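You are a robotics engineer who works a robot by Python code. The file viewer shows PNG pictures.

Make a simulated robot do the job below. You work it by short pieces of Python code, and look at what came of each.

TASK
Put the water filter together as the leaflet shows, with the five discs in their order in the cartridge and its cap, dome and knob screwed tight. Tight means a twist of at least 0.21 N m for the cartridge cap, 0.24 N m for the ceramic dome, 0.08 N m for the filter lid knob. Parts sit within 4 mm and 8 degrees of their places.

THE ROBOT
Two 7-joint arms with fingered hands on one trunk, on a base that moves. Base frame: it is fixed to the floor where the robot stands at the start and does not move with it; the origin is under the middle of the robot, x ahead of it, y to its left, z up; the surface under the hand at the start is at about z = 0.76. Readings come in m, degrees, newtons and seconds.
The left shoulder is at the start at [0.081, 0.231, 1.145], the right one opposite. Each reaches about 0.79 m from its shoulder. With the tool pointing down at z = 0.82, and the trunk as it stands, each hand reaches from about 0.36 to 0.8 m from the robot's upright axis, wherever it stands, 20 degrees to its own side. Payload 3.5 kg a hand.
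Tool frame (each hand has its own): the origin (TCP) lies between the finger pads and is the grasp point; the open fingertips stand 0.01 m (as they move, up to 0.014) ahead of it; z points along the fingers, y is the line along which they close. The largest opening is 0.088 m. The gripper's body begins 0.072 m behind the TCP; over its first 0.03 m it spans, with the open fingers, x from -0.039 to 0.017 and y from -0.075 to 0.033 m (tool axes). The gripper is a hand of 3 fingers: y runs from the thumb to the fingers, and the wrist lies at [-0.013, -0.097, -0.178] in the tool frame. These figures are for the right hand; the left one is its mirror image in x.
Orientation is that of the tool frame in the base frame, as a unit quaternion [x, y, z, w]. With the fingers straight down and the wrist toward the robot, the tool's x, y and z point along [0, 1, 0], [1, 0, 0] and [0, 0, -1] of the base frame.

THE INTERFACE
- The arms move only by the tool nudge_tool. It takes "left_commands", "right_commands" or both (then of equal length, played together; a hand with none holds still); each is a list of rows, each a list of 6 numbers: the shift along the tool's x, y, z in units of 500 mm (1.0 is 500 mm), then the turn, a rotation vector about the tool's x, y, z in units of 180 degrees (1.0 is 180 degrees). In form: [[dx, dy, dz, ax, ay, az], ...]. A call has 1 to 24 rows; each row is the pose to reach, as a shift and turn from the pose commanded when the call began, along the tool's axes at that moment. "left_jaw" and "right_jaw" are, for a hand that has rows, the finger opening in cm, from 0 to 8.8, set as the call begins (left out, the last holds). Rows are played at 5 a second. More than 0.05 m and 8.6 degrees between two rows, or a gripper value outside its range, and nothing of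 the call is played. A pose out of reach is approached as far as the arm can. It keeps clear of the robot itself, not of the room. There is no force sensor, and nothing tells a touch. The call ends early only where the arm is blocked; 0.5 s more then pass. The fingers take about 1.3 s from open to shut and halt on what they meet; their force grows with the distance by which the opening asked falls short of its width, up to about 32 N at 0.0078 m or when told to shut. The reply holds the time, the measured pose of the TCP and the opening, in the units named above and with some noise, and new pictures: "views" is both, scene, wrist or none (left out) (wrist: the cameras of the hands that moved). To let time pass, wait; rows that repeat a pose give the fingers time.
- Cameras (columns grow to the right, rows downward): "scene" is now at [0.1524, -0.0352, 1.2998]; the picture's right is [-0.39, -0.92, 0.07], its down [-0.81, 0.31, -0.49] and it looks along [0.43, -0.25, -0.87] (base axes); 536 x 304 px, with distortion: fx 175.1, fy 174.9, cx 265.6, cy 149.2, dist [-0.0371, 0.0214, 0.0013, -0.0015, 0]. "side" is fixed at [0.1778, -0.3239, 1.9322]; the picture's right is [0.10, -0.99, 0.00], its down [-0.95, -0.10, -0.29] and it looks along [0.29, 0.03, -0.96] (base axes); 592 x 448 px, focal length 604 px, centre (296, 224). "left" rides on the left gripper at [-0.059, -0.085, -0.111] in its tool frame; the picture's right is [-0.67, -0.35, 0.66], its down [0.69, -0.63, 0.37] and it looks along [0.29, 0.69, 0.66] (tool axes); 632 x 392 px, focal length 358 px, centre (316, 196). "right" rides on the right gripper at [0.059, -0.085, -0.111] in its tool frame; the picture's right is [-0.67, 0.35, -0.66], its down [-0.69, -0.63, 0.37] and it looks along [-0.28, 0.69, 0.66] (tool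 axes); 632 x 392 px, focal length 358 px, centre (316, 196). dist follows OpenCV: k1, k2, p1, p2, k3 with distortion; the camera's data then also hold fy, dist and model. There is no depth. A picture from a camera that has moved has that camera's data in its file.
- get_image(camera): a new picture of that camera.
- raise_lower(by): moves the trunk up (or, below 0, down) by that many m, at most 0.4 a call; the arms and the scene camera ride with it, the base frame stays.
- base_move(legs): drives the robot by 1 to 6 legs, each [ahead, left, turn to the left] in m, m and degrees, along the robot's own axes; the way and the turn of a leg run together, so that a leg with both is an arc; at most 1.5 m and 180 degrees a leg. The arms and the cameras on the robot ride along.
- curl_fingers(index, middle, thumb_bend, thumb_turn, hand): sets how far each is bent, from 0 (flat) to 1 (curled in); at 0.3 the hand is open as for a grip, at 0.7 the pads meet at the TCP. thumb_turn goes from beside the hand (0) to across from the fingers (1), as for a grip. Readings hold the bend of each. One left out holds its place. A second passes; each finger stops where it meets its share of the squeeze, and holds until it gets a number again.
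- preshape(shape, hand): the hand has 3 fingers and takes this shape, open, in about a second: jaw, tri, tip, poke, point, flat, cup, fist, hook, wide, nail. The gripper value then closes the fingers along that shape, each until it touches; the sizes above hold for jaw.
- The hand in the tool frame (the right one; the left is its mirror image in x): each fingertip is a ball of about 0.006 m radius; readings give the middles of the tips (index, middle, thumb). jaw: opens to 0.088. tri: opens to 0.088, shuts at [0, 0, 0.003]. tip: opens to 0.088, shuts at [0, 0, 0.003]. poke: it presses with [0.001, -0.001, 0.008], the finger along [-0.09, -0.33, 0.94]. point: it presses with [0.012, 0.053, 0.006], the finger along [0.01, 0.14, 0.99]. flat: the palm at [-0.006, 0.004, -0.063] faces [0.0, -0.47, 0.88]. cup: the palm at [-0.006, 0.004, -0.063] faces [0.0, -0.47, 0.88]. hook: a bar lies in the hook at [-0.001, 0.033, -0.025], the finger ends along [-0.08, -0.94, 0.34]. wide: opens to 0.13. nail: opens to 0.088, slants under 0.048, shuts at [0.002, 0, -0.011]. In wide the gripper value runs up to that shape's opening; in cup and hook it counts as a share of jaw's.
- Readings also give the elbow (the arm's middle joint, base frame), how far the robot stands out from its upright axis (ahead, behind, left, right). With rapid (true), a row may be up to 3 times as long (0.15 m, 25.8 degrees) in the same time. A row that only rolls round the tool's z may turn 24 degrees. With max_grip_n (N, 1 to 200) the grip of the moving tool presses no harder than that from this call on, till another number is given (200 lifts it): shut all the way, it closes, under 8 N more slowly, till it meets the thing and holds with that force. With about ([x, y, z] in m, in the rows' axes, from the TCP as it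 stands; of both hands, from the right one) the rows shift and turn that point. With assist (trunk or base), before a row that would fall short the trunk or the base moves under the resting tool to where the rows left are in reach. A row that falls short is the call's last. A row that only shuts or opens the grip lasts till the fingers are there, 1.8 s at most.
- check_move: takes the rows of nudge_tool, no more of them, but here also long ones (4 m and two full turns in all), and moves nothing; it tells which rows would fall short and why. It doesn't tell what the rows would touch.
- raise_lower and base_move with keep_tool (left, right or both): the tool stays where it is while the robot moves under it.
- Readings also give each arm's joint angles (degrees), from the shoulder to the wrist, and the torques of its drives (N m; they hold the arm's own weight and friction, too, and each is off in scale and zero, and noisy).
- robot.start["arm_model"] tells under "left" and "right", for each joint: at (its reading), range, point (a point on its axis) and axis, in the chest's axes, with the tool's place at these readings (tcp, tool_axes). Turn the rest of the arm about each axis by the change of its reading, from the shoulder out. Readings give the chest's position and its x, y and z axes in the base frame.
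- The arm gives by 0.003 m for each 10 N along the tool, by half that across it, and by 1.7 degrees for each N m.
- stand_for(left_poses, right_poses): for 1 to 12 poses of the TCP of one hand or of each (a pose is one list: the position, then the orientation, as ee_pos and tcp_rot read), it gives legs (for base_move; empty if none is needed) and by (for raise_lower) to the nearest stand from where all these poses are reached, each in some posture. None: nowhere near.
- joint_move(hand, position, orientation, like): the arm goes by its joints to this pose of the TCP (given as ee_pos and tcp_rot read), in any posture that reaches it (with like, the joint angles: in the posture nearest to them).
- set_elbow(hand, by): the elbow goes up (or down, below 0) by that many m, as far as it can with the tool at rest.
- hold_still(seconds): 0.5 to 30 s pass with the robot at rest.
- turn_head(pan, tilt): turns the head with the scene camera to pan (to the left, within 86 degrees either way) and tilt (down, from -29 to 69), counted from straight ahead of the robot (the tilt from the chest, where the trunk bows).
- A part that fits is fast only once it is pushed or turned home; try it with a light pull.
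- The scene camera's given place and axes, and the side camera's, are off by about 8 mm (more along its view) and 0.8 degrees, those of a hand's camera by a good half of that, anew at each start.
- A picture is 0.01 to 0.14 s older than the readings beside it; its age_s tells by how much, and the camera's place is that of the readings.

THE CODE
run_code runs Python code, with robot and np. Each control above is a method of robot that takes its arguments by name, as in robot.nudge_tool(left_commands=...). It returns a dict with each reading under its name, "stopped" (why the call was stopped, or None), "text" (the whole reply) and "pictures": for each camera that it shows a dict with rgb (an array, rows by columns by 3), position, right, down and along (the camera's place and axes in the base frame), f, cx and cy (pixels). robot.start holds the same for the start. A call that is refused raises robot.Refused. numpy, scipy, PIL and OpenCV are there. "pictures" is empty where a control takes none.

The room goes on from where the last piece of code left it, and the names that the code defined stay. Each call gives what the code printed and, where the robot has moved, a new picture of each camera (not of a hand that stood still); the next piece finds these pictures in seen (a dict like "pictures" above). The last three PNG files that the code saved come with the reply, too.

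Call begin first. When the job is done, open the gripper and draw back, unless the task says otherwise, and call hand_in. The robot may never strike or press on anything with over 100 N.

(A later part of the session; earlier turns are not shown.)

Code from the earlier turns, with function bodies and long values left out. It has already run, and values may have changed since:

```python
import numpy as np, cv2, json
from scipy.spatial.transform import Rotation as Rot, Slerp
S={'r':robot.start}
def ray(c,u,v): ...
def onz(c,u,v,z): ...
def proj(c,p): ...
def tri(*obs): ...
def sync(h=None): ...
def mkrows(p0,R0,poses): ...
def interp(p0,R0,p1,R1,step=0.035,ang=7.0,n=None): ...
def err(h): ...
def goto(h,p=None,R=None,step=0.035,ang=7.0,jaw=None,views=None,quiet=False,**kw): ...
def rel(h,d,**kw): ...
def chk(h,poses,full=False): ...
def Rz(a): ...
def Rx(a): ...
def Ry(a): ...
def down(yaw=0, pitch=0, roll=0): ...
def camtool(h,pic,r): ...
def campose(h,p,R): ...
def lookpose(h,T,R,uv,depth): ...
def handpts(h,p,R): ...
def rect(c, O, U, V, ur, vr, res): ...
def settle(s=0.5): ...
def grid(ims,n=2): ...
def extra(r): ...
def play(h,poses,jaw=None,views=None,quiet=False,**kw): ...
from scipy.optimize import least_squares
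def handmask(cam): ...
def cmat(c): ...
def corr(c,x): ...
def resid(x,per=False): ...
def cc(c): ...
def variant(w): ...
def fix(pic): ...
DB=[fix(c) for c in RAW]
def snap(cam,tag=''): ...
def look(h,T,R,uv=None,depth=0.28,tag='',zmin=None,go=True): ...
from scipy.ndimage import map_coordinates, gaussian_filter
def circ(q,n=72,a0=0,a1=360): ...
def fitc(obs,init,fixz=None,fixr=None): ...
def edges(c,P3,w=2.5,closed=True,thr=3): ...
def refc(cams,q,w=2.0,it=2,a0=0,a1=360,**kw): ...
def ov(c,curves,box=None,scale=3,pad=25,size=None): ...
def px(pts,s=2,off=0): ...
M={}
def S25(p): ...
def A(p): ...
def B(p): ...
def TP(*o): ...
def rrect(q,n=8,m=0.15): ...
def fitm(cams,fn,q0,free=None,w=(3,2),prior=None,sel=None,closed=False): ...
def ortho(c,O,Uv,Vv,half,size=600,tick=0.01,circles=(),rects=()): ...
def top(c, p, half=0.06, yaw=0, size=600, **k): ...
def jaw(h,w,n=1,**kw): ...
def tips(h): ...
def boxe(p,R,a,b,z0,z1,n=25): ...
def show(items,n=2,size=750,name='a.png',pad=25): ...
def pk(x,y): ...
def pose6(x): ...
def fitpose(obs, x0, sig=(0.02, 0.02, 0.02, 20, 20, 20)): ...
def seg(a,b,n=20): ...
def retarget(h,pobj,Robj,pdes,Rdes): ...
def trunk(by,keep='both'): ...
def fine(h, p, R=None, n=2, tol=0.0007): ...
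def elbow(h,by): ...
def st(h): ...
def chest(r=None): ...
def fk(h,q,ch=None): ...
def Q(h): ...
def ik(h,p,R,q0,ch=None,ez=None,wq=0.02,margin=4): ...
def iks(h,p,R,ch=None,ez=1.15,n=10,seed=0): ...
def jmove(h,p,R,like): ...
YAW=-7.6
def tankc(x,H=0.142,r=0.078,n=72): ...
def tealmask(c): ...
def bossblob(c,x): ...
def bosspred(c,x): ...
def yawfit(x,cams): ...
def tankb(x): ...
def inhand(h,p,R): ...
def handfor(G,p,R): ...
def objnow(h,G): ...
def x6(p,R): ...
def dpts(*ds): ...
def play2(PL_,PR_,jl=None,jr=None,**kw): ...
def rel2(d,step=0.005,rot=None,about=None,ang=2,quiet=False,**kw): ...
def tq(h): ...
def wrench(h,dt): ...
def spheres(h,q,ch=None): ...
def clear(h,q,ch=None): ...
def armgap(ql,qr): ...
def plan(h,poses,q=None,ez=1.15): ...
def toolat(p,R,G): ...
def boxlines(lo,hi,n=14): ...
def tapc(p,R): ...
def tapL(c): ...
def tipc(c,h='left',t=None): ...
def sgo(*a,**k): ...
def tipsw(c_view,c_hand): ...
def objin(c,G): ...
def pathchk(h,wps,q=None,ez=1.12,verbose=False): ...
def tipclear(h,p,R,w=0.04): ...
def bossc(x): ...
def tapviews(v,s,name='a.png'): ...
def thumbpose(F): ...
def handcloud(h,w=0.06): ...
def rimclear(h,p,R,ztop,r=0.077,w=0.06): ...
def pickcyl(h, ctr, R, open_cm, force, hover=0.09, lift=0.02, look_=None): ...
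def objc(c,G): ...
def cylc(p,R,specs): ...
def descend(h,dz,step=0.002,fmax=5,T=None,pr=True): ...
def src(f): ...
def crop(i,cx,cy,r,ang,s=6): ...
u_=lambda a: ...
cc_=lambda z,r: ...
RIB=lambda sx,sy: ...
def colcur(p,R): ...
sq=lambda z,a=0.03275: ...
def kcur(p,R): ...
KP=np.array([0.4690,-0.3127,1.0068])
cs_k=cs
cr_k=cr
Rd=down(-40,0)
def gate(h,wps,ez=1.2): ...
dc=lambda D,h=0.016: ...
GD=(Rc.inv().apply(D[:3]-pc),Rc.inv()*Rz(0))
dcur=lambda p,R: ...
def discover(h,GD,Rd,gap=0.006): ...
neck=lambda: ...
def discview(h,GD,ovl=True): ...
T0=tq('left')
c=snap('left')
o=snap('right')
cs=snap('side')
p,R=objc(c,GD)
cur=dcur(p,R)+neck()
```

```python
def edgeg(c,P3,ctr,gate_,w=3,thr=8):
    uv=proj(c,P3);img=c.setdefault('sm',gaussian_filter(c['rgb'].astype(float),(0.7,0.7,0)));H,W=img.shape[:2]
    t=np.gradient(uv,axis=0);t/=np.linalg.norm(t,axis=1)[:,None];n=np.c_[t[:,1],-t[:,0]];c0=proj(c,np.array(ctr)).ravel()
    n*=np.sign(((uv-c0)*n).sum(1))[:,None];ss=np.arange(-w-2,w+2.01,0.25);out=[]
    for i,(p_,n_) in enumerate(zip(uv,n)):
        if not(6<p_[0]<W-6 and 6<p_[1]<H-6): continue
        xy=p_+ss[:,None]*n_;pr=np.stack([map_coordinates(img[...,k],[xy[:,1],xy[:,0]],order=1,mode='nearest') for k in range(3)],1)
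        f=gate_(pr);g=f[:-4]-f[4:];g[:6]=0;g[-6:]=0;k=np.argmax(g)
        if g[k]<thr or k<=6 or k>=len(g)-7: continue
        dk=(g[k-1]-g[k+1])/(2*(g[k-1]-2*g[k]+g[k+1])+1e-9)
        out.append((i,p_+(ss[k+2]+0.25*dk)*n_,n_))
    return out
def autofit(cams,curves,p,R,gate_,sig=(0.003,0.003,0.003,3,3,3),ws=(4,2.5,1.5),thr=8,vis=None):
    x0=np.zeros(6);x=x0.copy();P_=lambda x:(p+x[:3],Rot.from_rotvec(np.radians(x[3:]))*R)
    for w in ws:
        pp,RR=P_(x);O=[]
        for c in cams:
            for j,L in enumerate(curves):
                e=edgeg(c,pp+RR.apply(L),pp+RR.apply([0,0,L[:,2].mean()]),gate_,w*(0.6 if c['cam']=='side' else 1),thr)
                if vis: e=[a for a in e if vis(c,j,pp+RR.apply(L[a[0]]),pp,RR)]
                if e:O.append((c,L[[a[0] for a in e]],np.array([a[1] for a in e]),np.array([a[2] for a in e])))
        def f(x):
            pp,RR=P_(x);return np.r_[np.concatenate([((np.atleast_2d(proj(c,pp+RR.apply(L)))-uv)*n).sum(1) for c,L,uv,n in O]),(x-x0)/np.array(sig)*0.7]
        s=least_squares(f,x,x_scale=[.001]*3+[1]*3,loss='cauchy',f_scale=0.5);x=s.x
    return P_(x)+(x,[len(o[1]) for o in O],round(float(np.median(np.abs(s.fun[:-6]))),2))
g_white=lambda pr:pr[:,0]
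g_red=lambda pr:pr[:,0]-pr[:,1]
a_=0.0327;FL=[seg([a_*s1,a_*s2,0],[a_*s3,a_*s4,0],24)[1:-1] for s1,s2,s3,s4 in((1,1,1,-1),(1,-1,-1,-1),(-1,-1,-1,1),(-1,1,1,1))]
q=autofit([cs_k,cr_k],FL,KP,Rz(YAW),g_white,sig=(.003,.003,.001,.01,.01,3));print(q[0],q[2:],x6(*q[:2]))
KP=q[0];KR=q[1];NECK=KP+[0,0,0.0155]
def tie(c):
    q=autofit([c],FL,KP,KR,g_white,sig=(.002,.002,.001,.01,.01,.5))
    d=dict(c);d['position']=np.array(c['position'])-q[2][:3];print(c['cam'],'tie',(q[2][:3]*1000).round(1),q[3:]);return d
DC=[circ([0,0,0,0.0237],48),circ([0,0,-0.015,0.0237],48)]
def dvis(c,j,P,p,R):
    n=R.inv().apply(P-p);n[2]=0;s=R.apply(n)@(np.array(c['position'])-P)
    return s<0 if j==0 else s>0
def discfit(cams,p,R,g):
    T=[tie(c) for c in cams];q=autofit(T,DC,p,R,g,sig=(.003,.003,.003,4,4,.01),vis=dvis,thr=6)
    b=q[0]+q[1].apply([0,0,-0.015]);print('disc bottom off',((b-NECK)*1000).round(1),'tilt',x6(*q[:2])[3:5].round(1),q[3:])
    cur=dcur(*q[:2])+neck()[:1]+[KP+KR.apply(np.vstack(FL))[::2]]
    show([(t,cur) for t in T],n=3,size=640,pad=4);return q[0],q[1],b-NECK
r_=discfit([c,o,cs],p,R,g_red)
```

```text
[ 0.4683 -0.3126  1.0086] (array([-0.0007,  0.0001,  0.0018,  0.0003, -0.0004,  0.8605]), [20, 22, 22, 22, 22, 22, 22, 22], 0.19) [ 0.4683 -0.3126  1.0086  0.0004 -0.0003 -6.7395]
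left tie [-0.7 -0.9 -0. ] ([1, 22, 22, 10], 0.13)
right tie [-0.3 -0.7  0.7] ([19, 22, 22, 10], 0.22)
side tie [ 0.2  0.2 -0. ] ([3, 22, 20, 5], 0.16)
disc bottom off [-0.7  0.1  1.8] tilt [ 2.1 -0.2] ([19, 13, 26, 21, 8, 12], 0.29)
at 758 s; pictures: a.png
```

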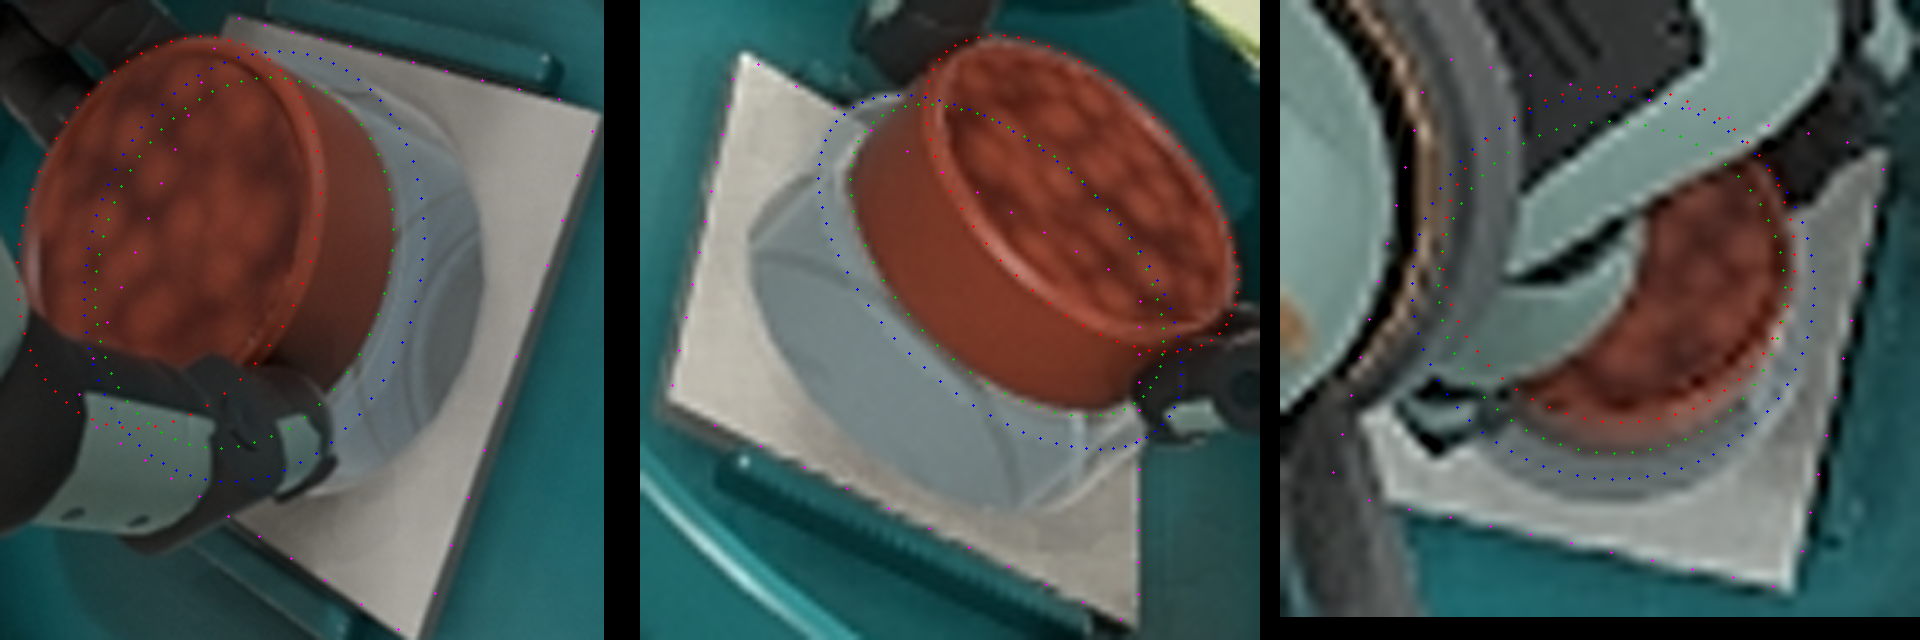

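```python
T0=tq('left');rel('left',[0.0003,0,0],quiet=True);print(descend('left',0.0045,0.0015,3,T0));settle()
c=snap('left');o=snap('right');cs=snap('side');r_=discfit([c,o,cs],*objc(c,GD),g_red)
```

```text
1.0353 [-2.3  0.   1.3] [0.9 1.  0.9]
1.0338 [-1.5 -0.2  1.9] [1.1 0.7 0.6]
1.0323 [-3.6 -0.4  2. ] [0.4 1.7 0.5]
False
left tie [-1.3 -1.4  0.1] ([3, 22, 22, 10], 0.17)
right tie [-1.  -1.8  1.6] ([12, 22, 22, 8], 0.17)
side tie [-0.   0.1 -0. ] ([2, 22, 20, 3], 0.16)
disc bottom off [ 0.3  0.1 -2.8] tilt [3.2 2.1] ([18, 10, 22, 9, 6, 13], 0.26)
at 760 s; pictures: scene, left, side, a.png
```

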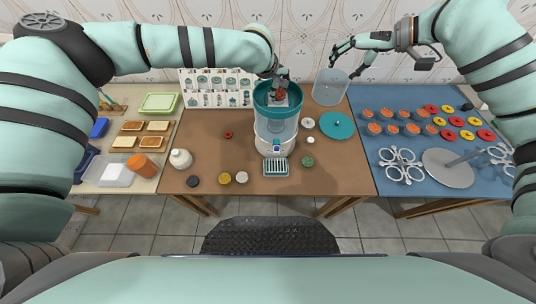

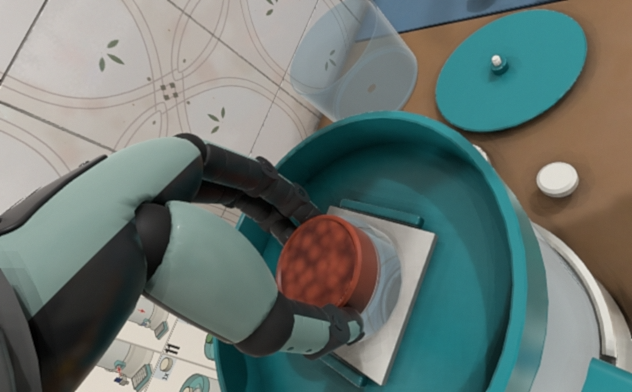

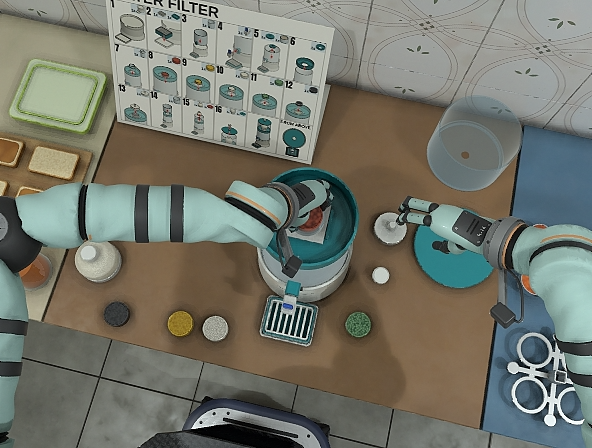

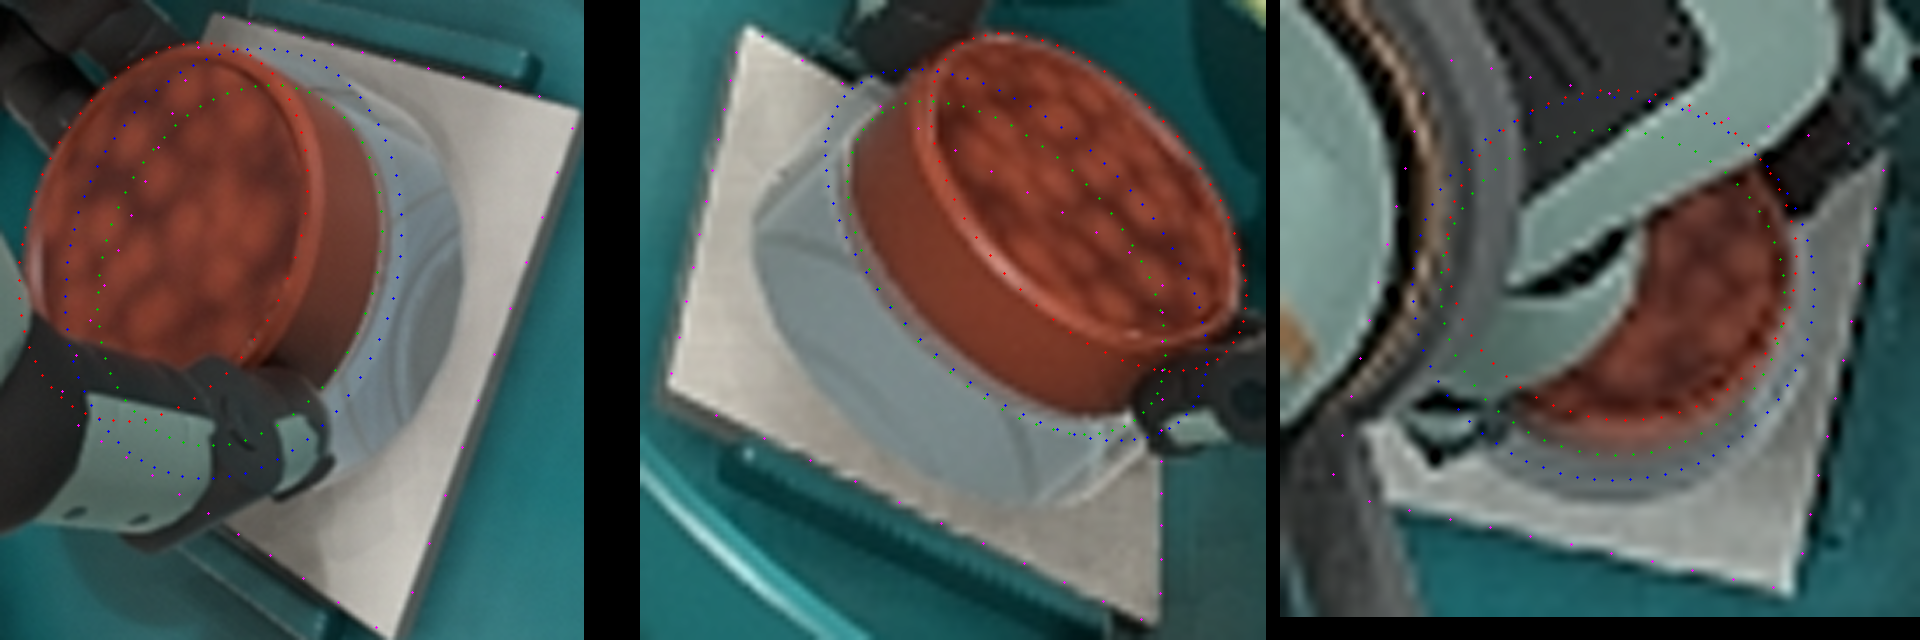

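```python
cprev=DB[c['id']-3];oprev=DB[c['id']-2];print(cprev['cam'],oprev['cam'])
show([(cprev,[],[265,200,415,350]),(c,[],[265,200,415,350]),(oprev,[],[160,135,260,235]),(o,[],[160,135,260,235])],n=2,size=900)
```

```text
left right
at 760 s; pictures: a.png
```

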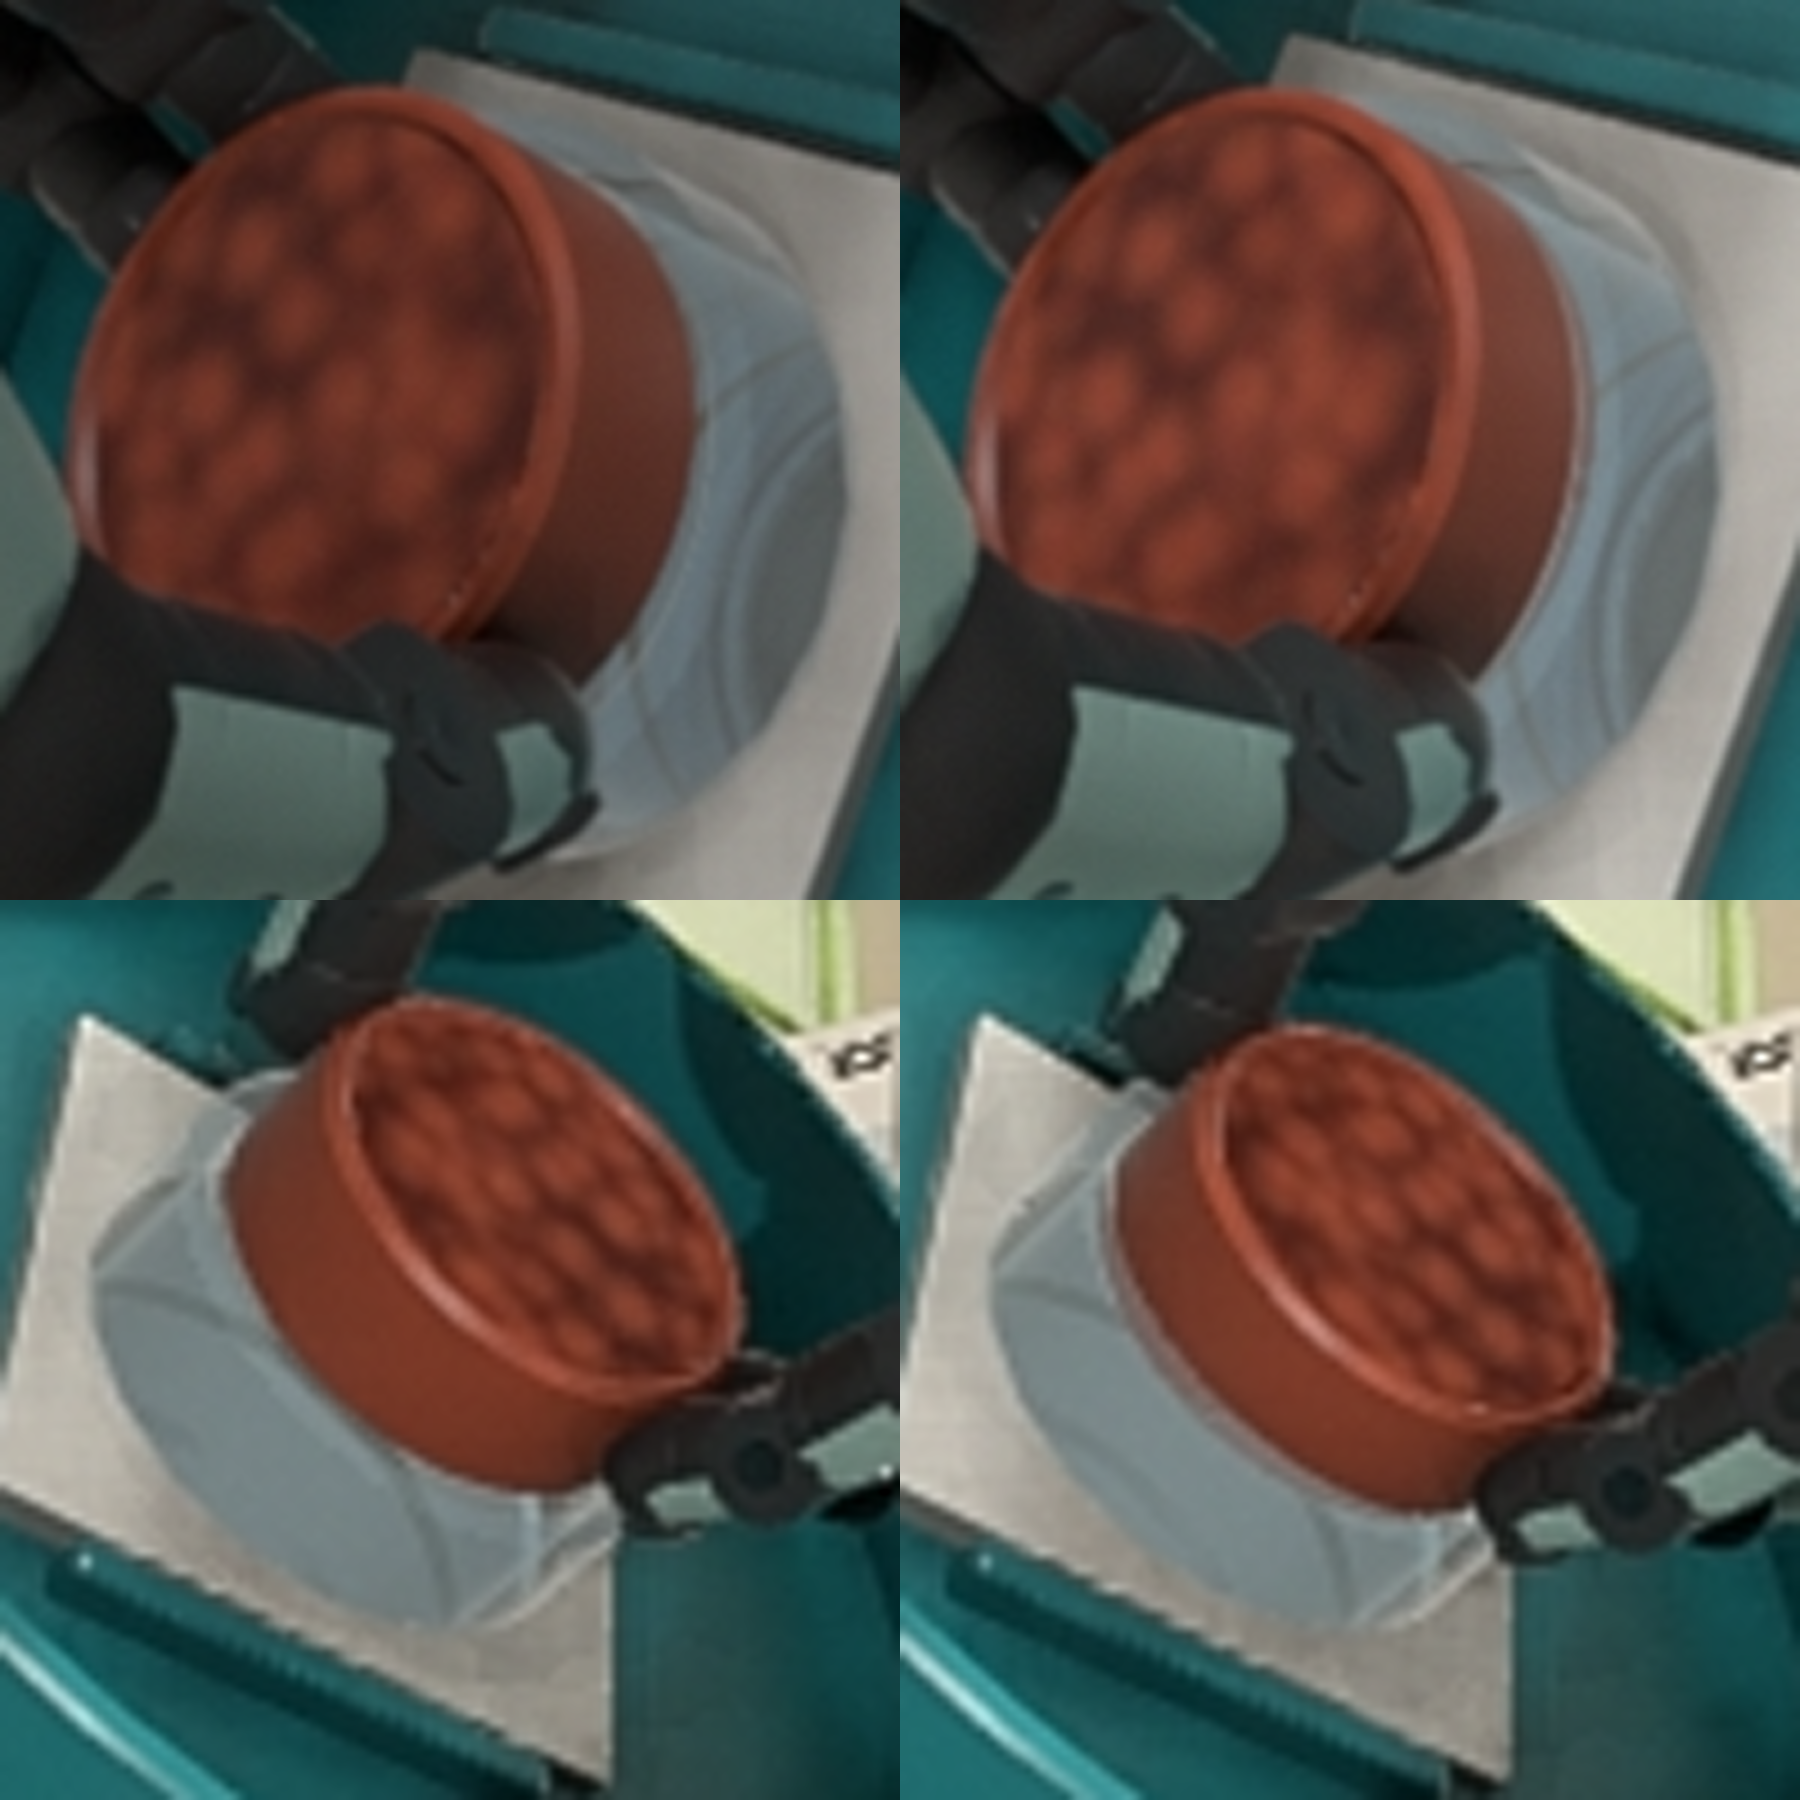

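```python
jaw('left',6.4,n=4);settle()
rel('left',[0,0,0.04],step=0.012);settle()
c=snap('left');o=snap('right');cs=snap('side');sc=snap('scene')
def inside(cams,zt):
    cur=[circ([*NECK,0.0275]),circ([NECK[0],NECK[1],zt,0.0237]),circ([NECK[0],NECK[1],zt-0.015,0.0237])]
    show([(k,cur) for k in cams],n=2,size=800,pad=14)
inside([c,o,cs,sc],KP[2]-0.078+0.003+0.015)
```

```text
left p [ 0.4678 -0.3131  1.0741] err [-3.9  0.3  1.8] [ 0.3  0.1 -0.1] w 0.0663 elb [0.33 0.03 1.29]
at 764 s; pictures: scene, left, side, a.png
```

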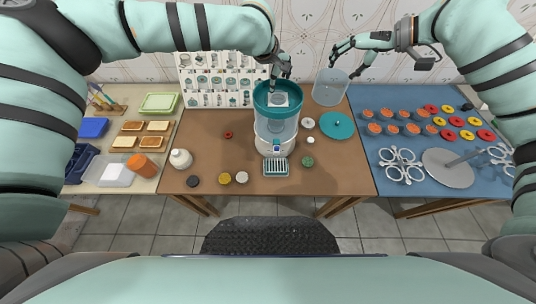

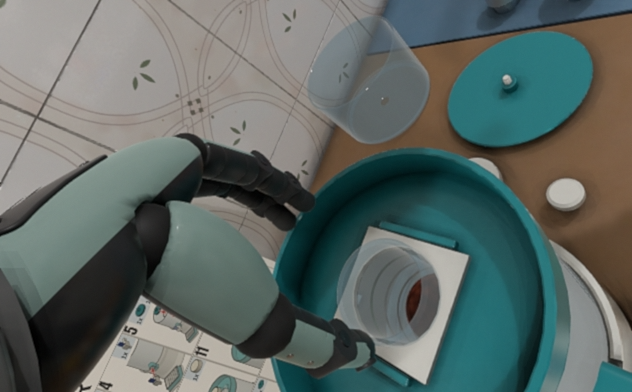

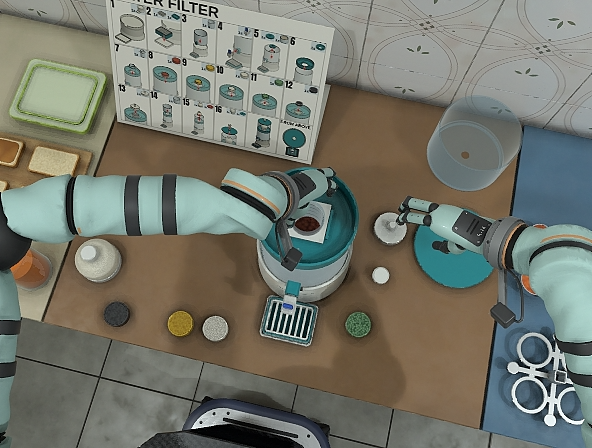

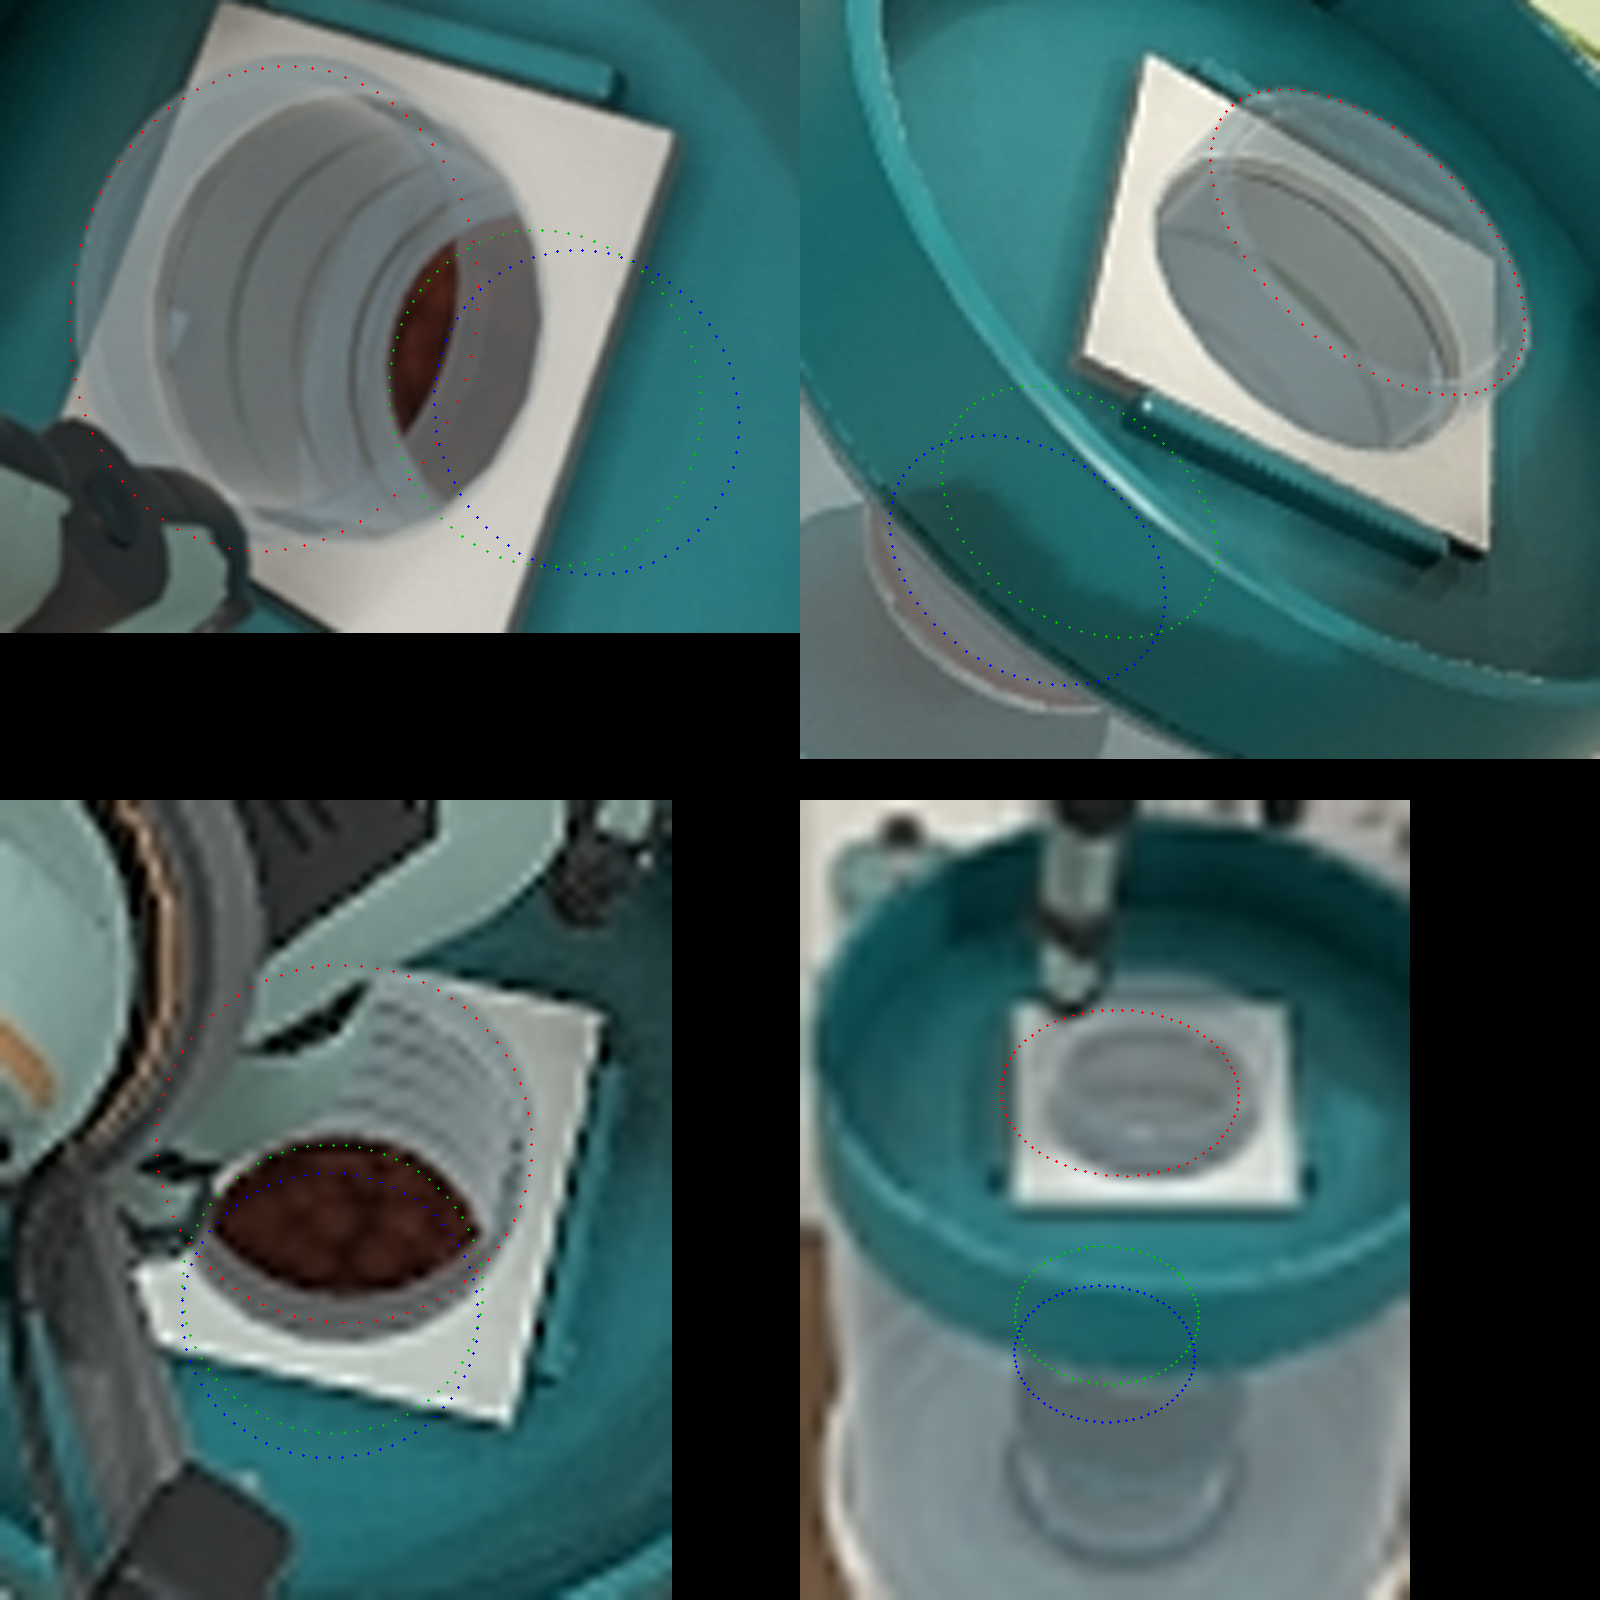

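```python
GATE=dict(red=g_red,yellow=lambda pr:pr[:,1]-pr[:,2],cream=lambda pr:pr[:,2],green=lambda pr:pr[:,1]-pr[:,0],black=lambda pr:-pr[:,0])
def dischover(h,name,xy,Rd,via):
    ctr=np.array([xy[0],xy[1],0.772])
    wps=[(np.array(v,float),Rd) for v in via]+[(ctr+[0,0,0.1],Rd),(ctr,Rd)]
    gate(h,wps,ez=1.25)
    for v in via: sgo(h,v,Rd,quiet=True)
    pg,c=pickcyl(h,ctr,Rd,6.4,6,hover=0.09);cs=snap('side')
    q=autofit([c],DC,np.array([xy[0],xy[1],0.7755]),Rz(0),GATE[name],sig=(.004,.004,.0005,.01,.01,.01),vis=dvis,ws=(8,4,2),thr=5);print(name,q[0],q[3:])
    show([(c,dcur(*q[:2])),(cs,dcur(*q[:2]))],n=2,size=600,pad=20);return q[0],c
Dp,c=dischover('left','yellow',M['yellow'][:2],Rd,[[0.44,-0.12,1.08],[0.36,-0.09,0.95]])
```

```text
left gate err 0.0 j4 99 134 end [  85.   41. -143.  116.   -4.  -56.  150.]
left p [ 0.4382 -0.1198  1.0835] err [-1.8  0.2  3.5] [ 0.3 -0.  -0.1] w 0.0663 elb [0.25 0.21 1.3 ]
left p [ 0.3585 -0.0915  0.9546] err [-1.5 -1.5  4.6] [ 0.3 -0.  -0.1] w 0.0663 elb [0.22 0.24 1.24]
left p [ 0.3104 -0.0903  0.8673] err [-2.8  1.1  2.5] [ 0.3 -0.  -0.1] w 0.0663 elb [0.21 0.24 1.17]
left p [ 0.3106 -0.0905  0.8069] err [-2.6  0.9  2.1] [ 0.3 -0.  -0.1] w 0.0663 elb [0.2  0.23 1.12]
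fine left [ 0.3129 -0.0914  0.8045] [-0.3  0.  -0.3]
yellow [ 0.3139 -0.0922  0.7737] ([24, 20], 0.15)
at 775 s; pictures: scene, left, side, a.png
```

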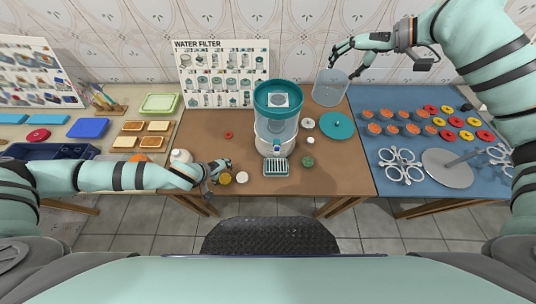

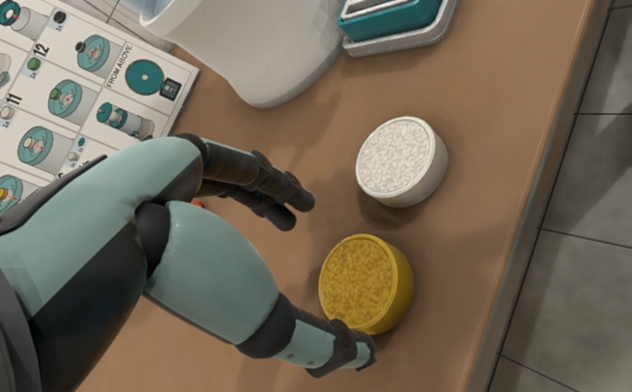

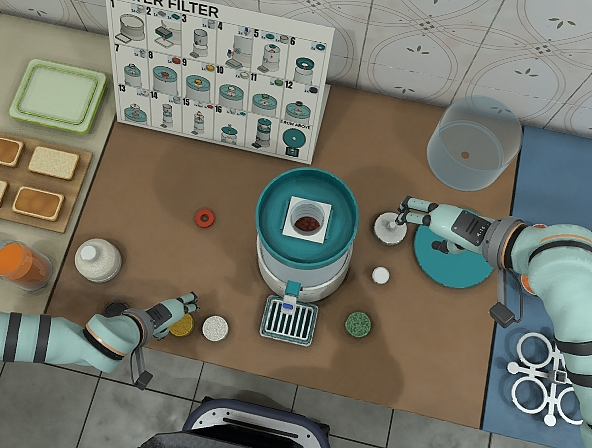

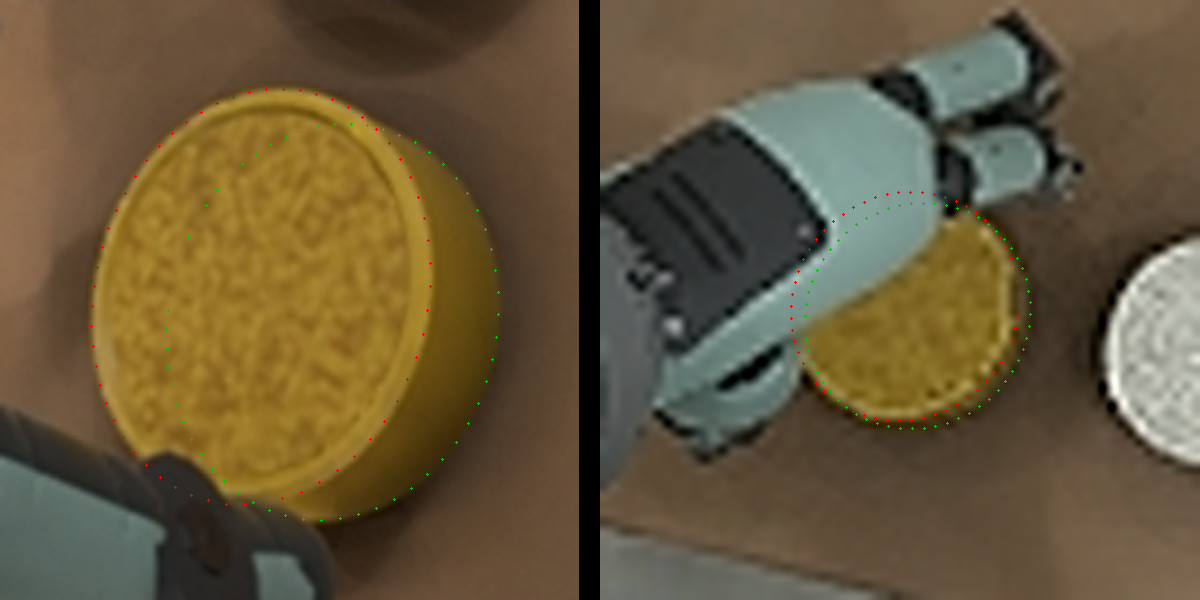

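```python
def discgrip(h,name,Dp,c,dz=0.0005):
    d=Dp+[0,0,dz]-c['tool'][0];rel(h,[d[0],d[1],0],quiet=True);rel(h,[0,0,d[2]],step=0.008,quiet=True);settle()
    jaw(h,5.4,n=2);jaw(h,0,max_grip_n=6);settle();st(h)
    rel(h,[0,0,0.03],step=0.008,quiet=True);settle();k=snap(h);pc,Rc=k['tool']
    q=autofit([k],DC,pc+[0,0,-dz],Rz(0),GATE[name],sig=(.003,.003,.002,3,3,.01),vis=dvis,ws=(6,3,2),thr=5)
    G=(Rc.inv().apply(q[0]-pc),Rc.inv()*q[1]);print('in hand',G[0],x6(*q[:2])[3:5],q[3:],k['tips'])
    show([(k,dcur(*q[:2]))],n=1,size=600,pad=20,name='b.png')
    if not 0.036<S['r'][h+'_grip_width']<0.047: raise RuntimeError('odd grip width')
    return G
def disccarry(h,name,G,Rd,via,gap=0.004):
    for v in via: sgo(h,v,Rd,quiet=True,step=0.03)
    ph=NECK+[0,0,0.015+gap]-Rd.apply(G[0])
    sgo(h,ph+[0,0,0.035],Rd,step=0.03);sgo(h,ph,Rd,step=0.012);fine(h,ph);return disccheck(h,name,G)
def disccheck(h,name,G):
    c=snap(h);o=snap('right' if h=='left' else 'left');cs=snap('side');return discfit([c,o,cs],*objc(c,G),GATE[name])
GD=discgrip('left','yellow',Dp,c)
r_=disccarry('left','yellow',GD,Rd,[[0.35,-0.09,0.93],[0.44,-0.12,1.08]])
```

```text
left p [ 0.3135 -0.0935  0.7758] err [-2.5  0.7  4. ] [ 0.3 -0.  -0.1] w 0.041 elb [0.21 0.22 1.1 ]
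in hand [ 0.0005 -0.0008  0.0001] [-0.9025  0.3029] ([19, 15], 0.15) [[-0.0058, 0.0237, 0.0027], [0.007, 0.024, 0.003], [-0.0005, -0.0299, 0.0014]]
left p [ 0.3482 -0.0878  0.9315] err [-1.8  2.2  1.5] [ 0.3 -0.  -0.1] w 0.0403 elb [0.22 0.24 1.22]
left p [ 0.4389 -0.122   1.083 ] err [-1.1 -2.   3. ] [ 0.4  0.  -0.1] w 0.0404 elb [0.25 0.21 1.3 ]
left p [ 0.4667 -0.3124  1.0798] err [-1.9  1.1  1.6] [ 0.6  0.1 -0.1] w 0.0401 elb [0.33 0.04 1.3 ]
left p [ 0.4651 -0.3143  1.0467] err [-3.5 -0.8  3.5] [ 0.4  0.  -0.2] w 0.0401 elb [0.33 0.03 1.27]
fine left [ 0.468  -0.3123  1.0434] [-0.6  1.2  0.2]
left tie [-0.5 -0.6 -0.3] ([2, 22, 22, 10], 0.14)
right tie [-0.8 -1.6  0.6] ([16, 22, 22, 12], 0.19)
side tie [ 0.5 -0.2 -0. ] ([2, 22, 20, 7], 0.17)
disc bottom off [-1.8  2.   6.1] tilt [0.7 1.8] ([19, 14, 24, 20, 7, 13], 0.24)
at 793 s; pictures: scene, left, side, b.png, a.png
```

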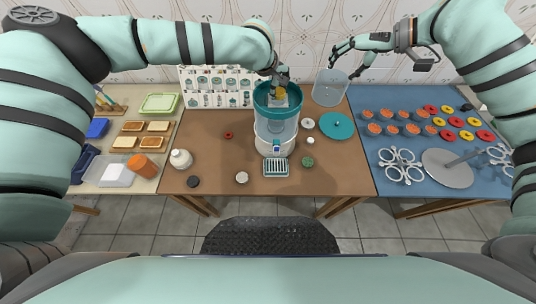

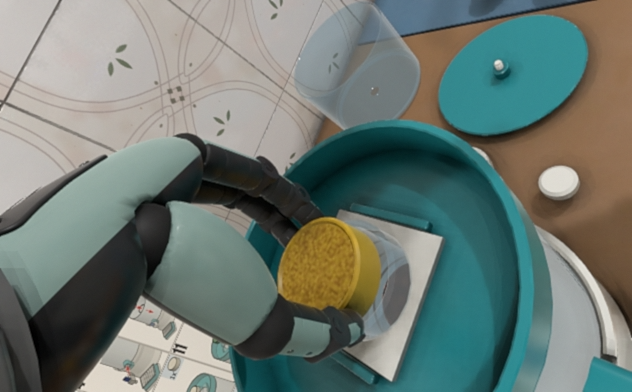

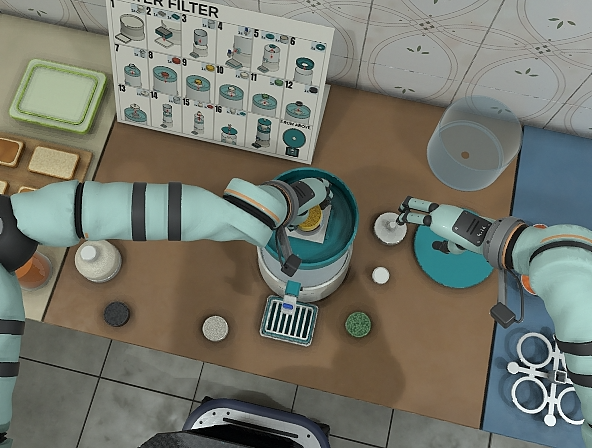

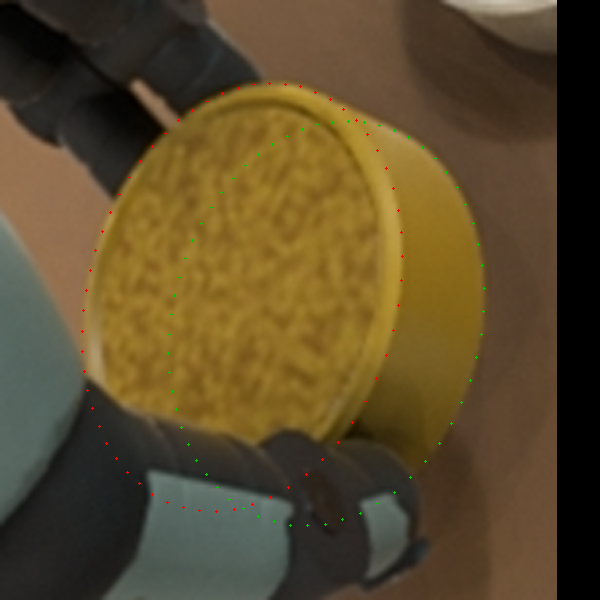

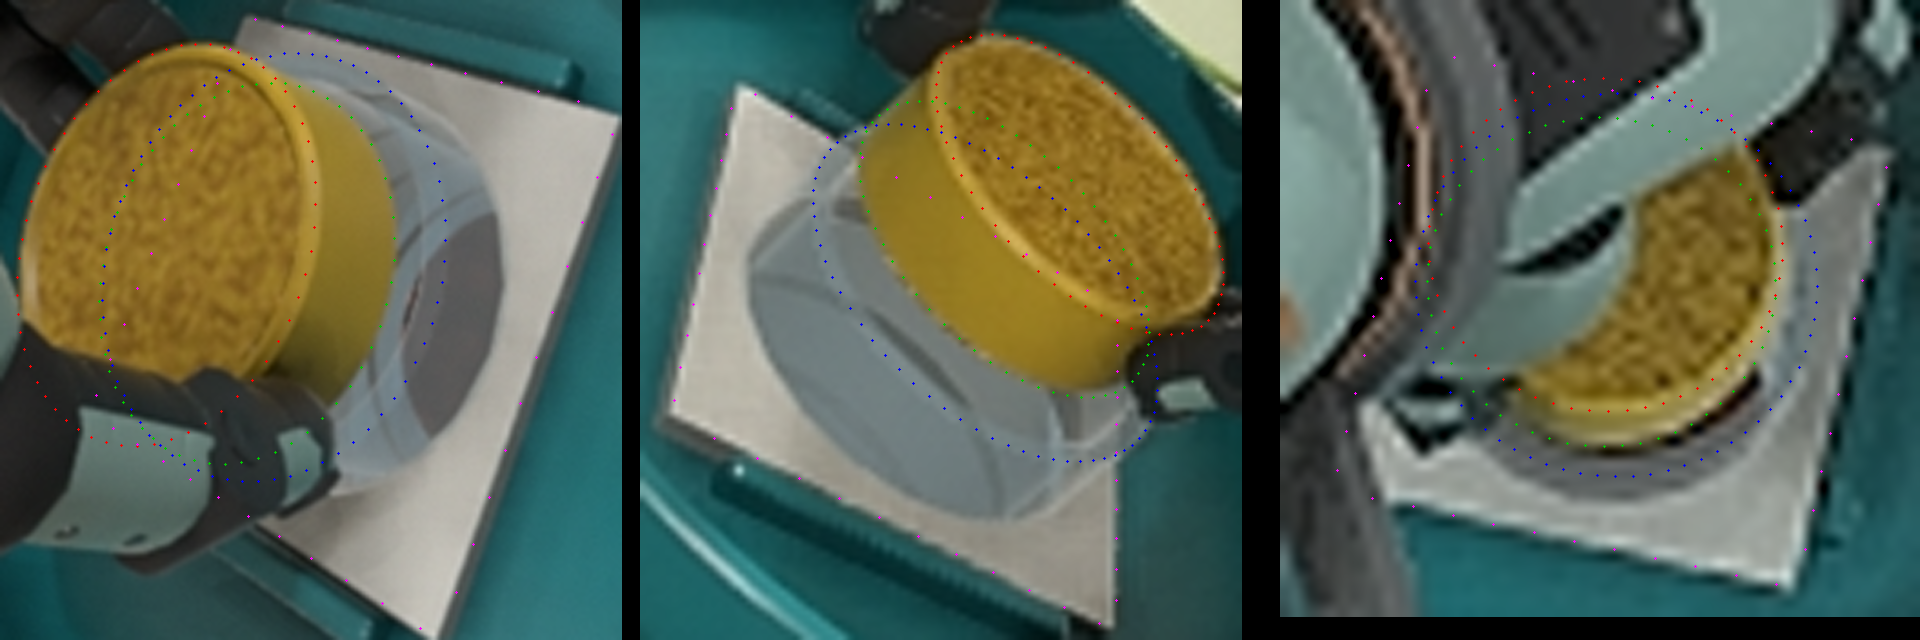

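```python
def discin(h,name,G,r_,depth=0.003):
    off=r_[2]
    rel(h,[-off[0],-off[1],0.002-off[2]],step=0.003,quiet=True);settle();r_=disccheck(h,name,G);off=r_[2]
    if np.hypot(*off[:2])>0.0007:
        rel(h,[-off[0]*0.8,-off[1]*0.8,0],quiet=True);settle();r_=disccheck(h,name,G);off=r_[2]
    if np.hypot(*off[:2])>0.0012: raise RuntimeError('not centred')
    T0=tq(h);dz=off[2]+depth;print(descend(h,dz,dz/4,3.5,T0));settle();return disccheck(h,name,G)
r_=discin('left','yellow',GD,r_)
```

```text
left tie [-0.1 -0.5  0.2] ([2, 22, 22, 11], 0.15)
right tie [-0.7 -1.7  0.5] ([16, 22, 22, 9], 0.19)
side tie [ 0.6 -0.2  0. ] ([2, 22, 19, 3], 0.18)
disc bottom off [ 0.3 -0.5  1.8] tilt [0.1 1.2] ([19, 13, 25, 20, 7, 13], 0.25)
1.0358 [-1.8  0.1  2.1] [-1.5  1.7  1. ]
1.0346 [-2.3 -1.2  3.2] [-1.3  0.6  1.1]
1.0334 [-3.1 -1.6  3.4] [-1.8  1.9  0.7]
1.0322 [-2.8  0.2  3. ] [-1.7  1.7  1.1]
False
left tie [-0.5 -1.3  0.6] ([2, 22, 22, 10], 0.15)
right tie [-0.9 -2.5  1. ] ([16, 22, 22, 8], 0.22)
side tie [ 0.6 -0.5  0. ] ([2, 22, 19, 3], 0.15)
disc bottom off [ 1.4 -0.5 -3.3] tilt [1.3 1.1] ([19, 14, 23, 7, 7, 14], 0.18)
at 797 s; pictures: scene, left, side, a.png
```

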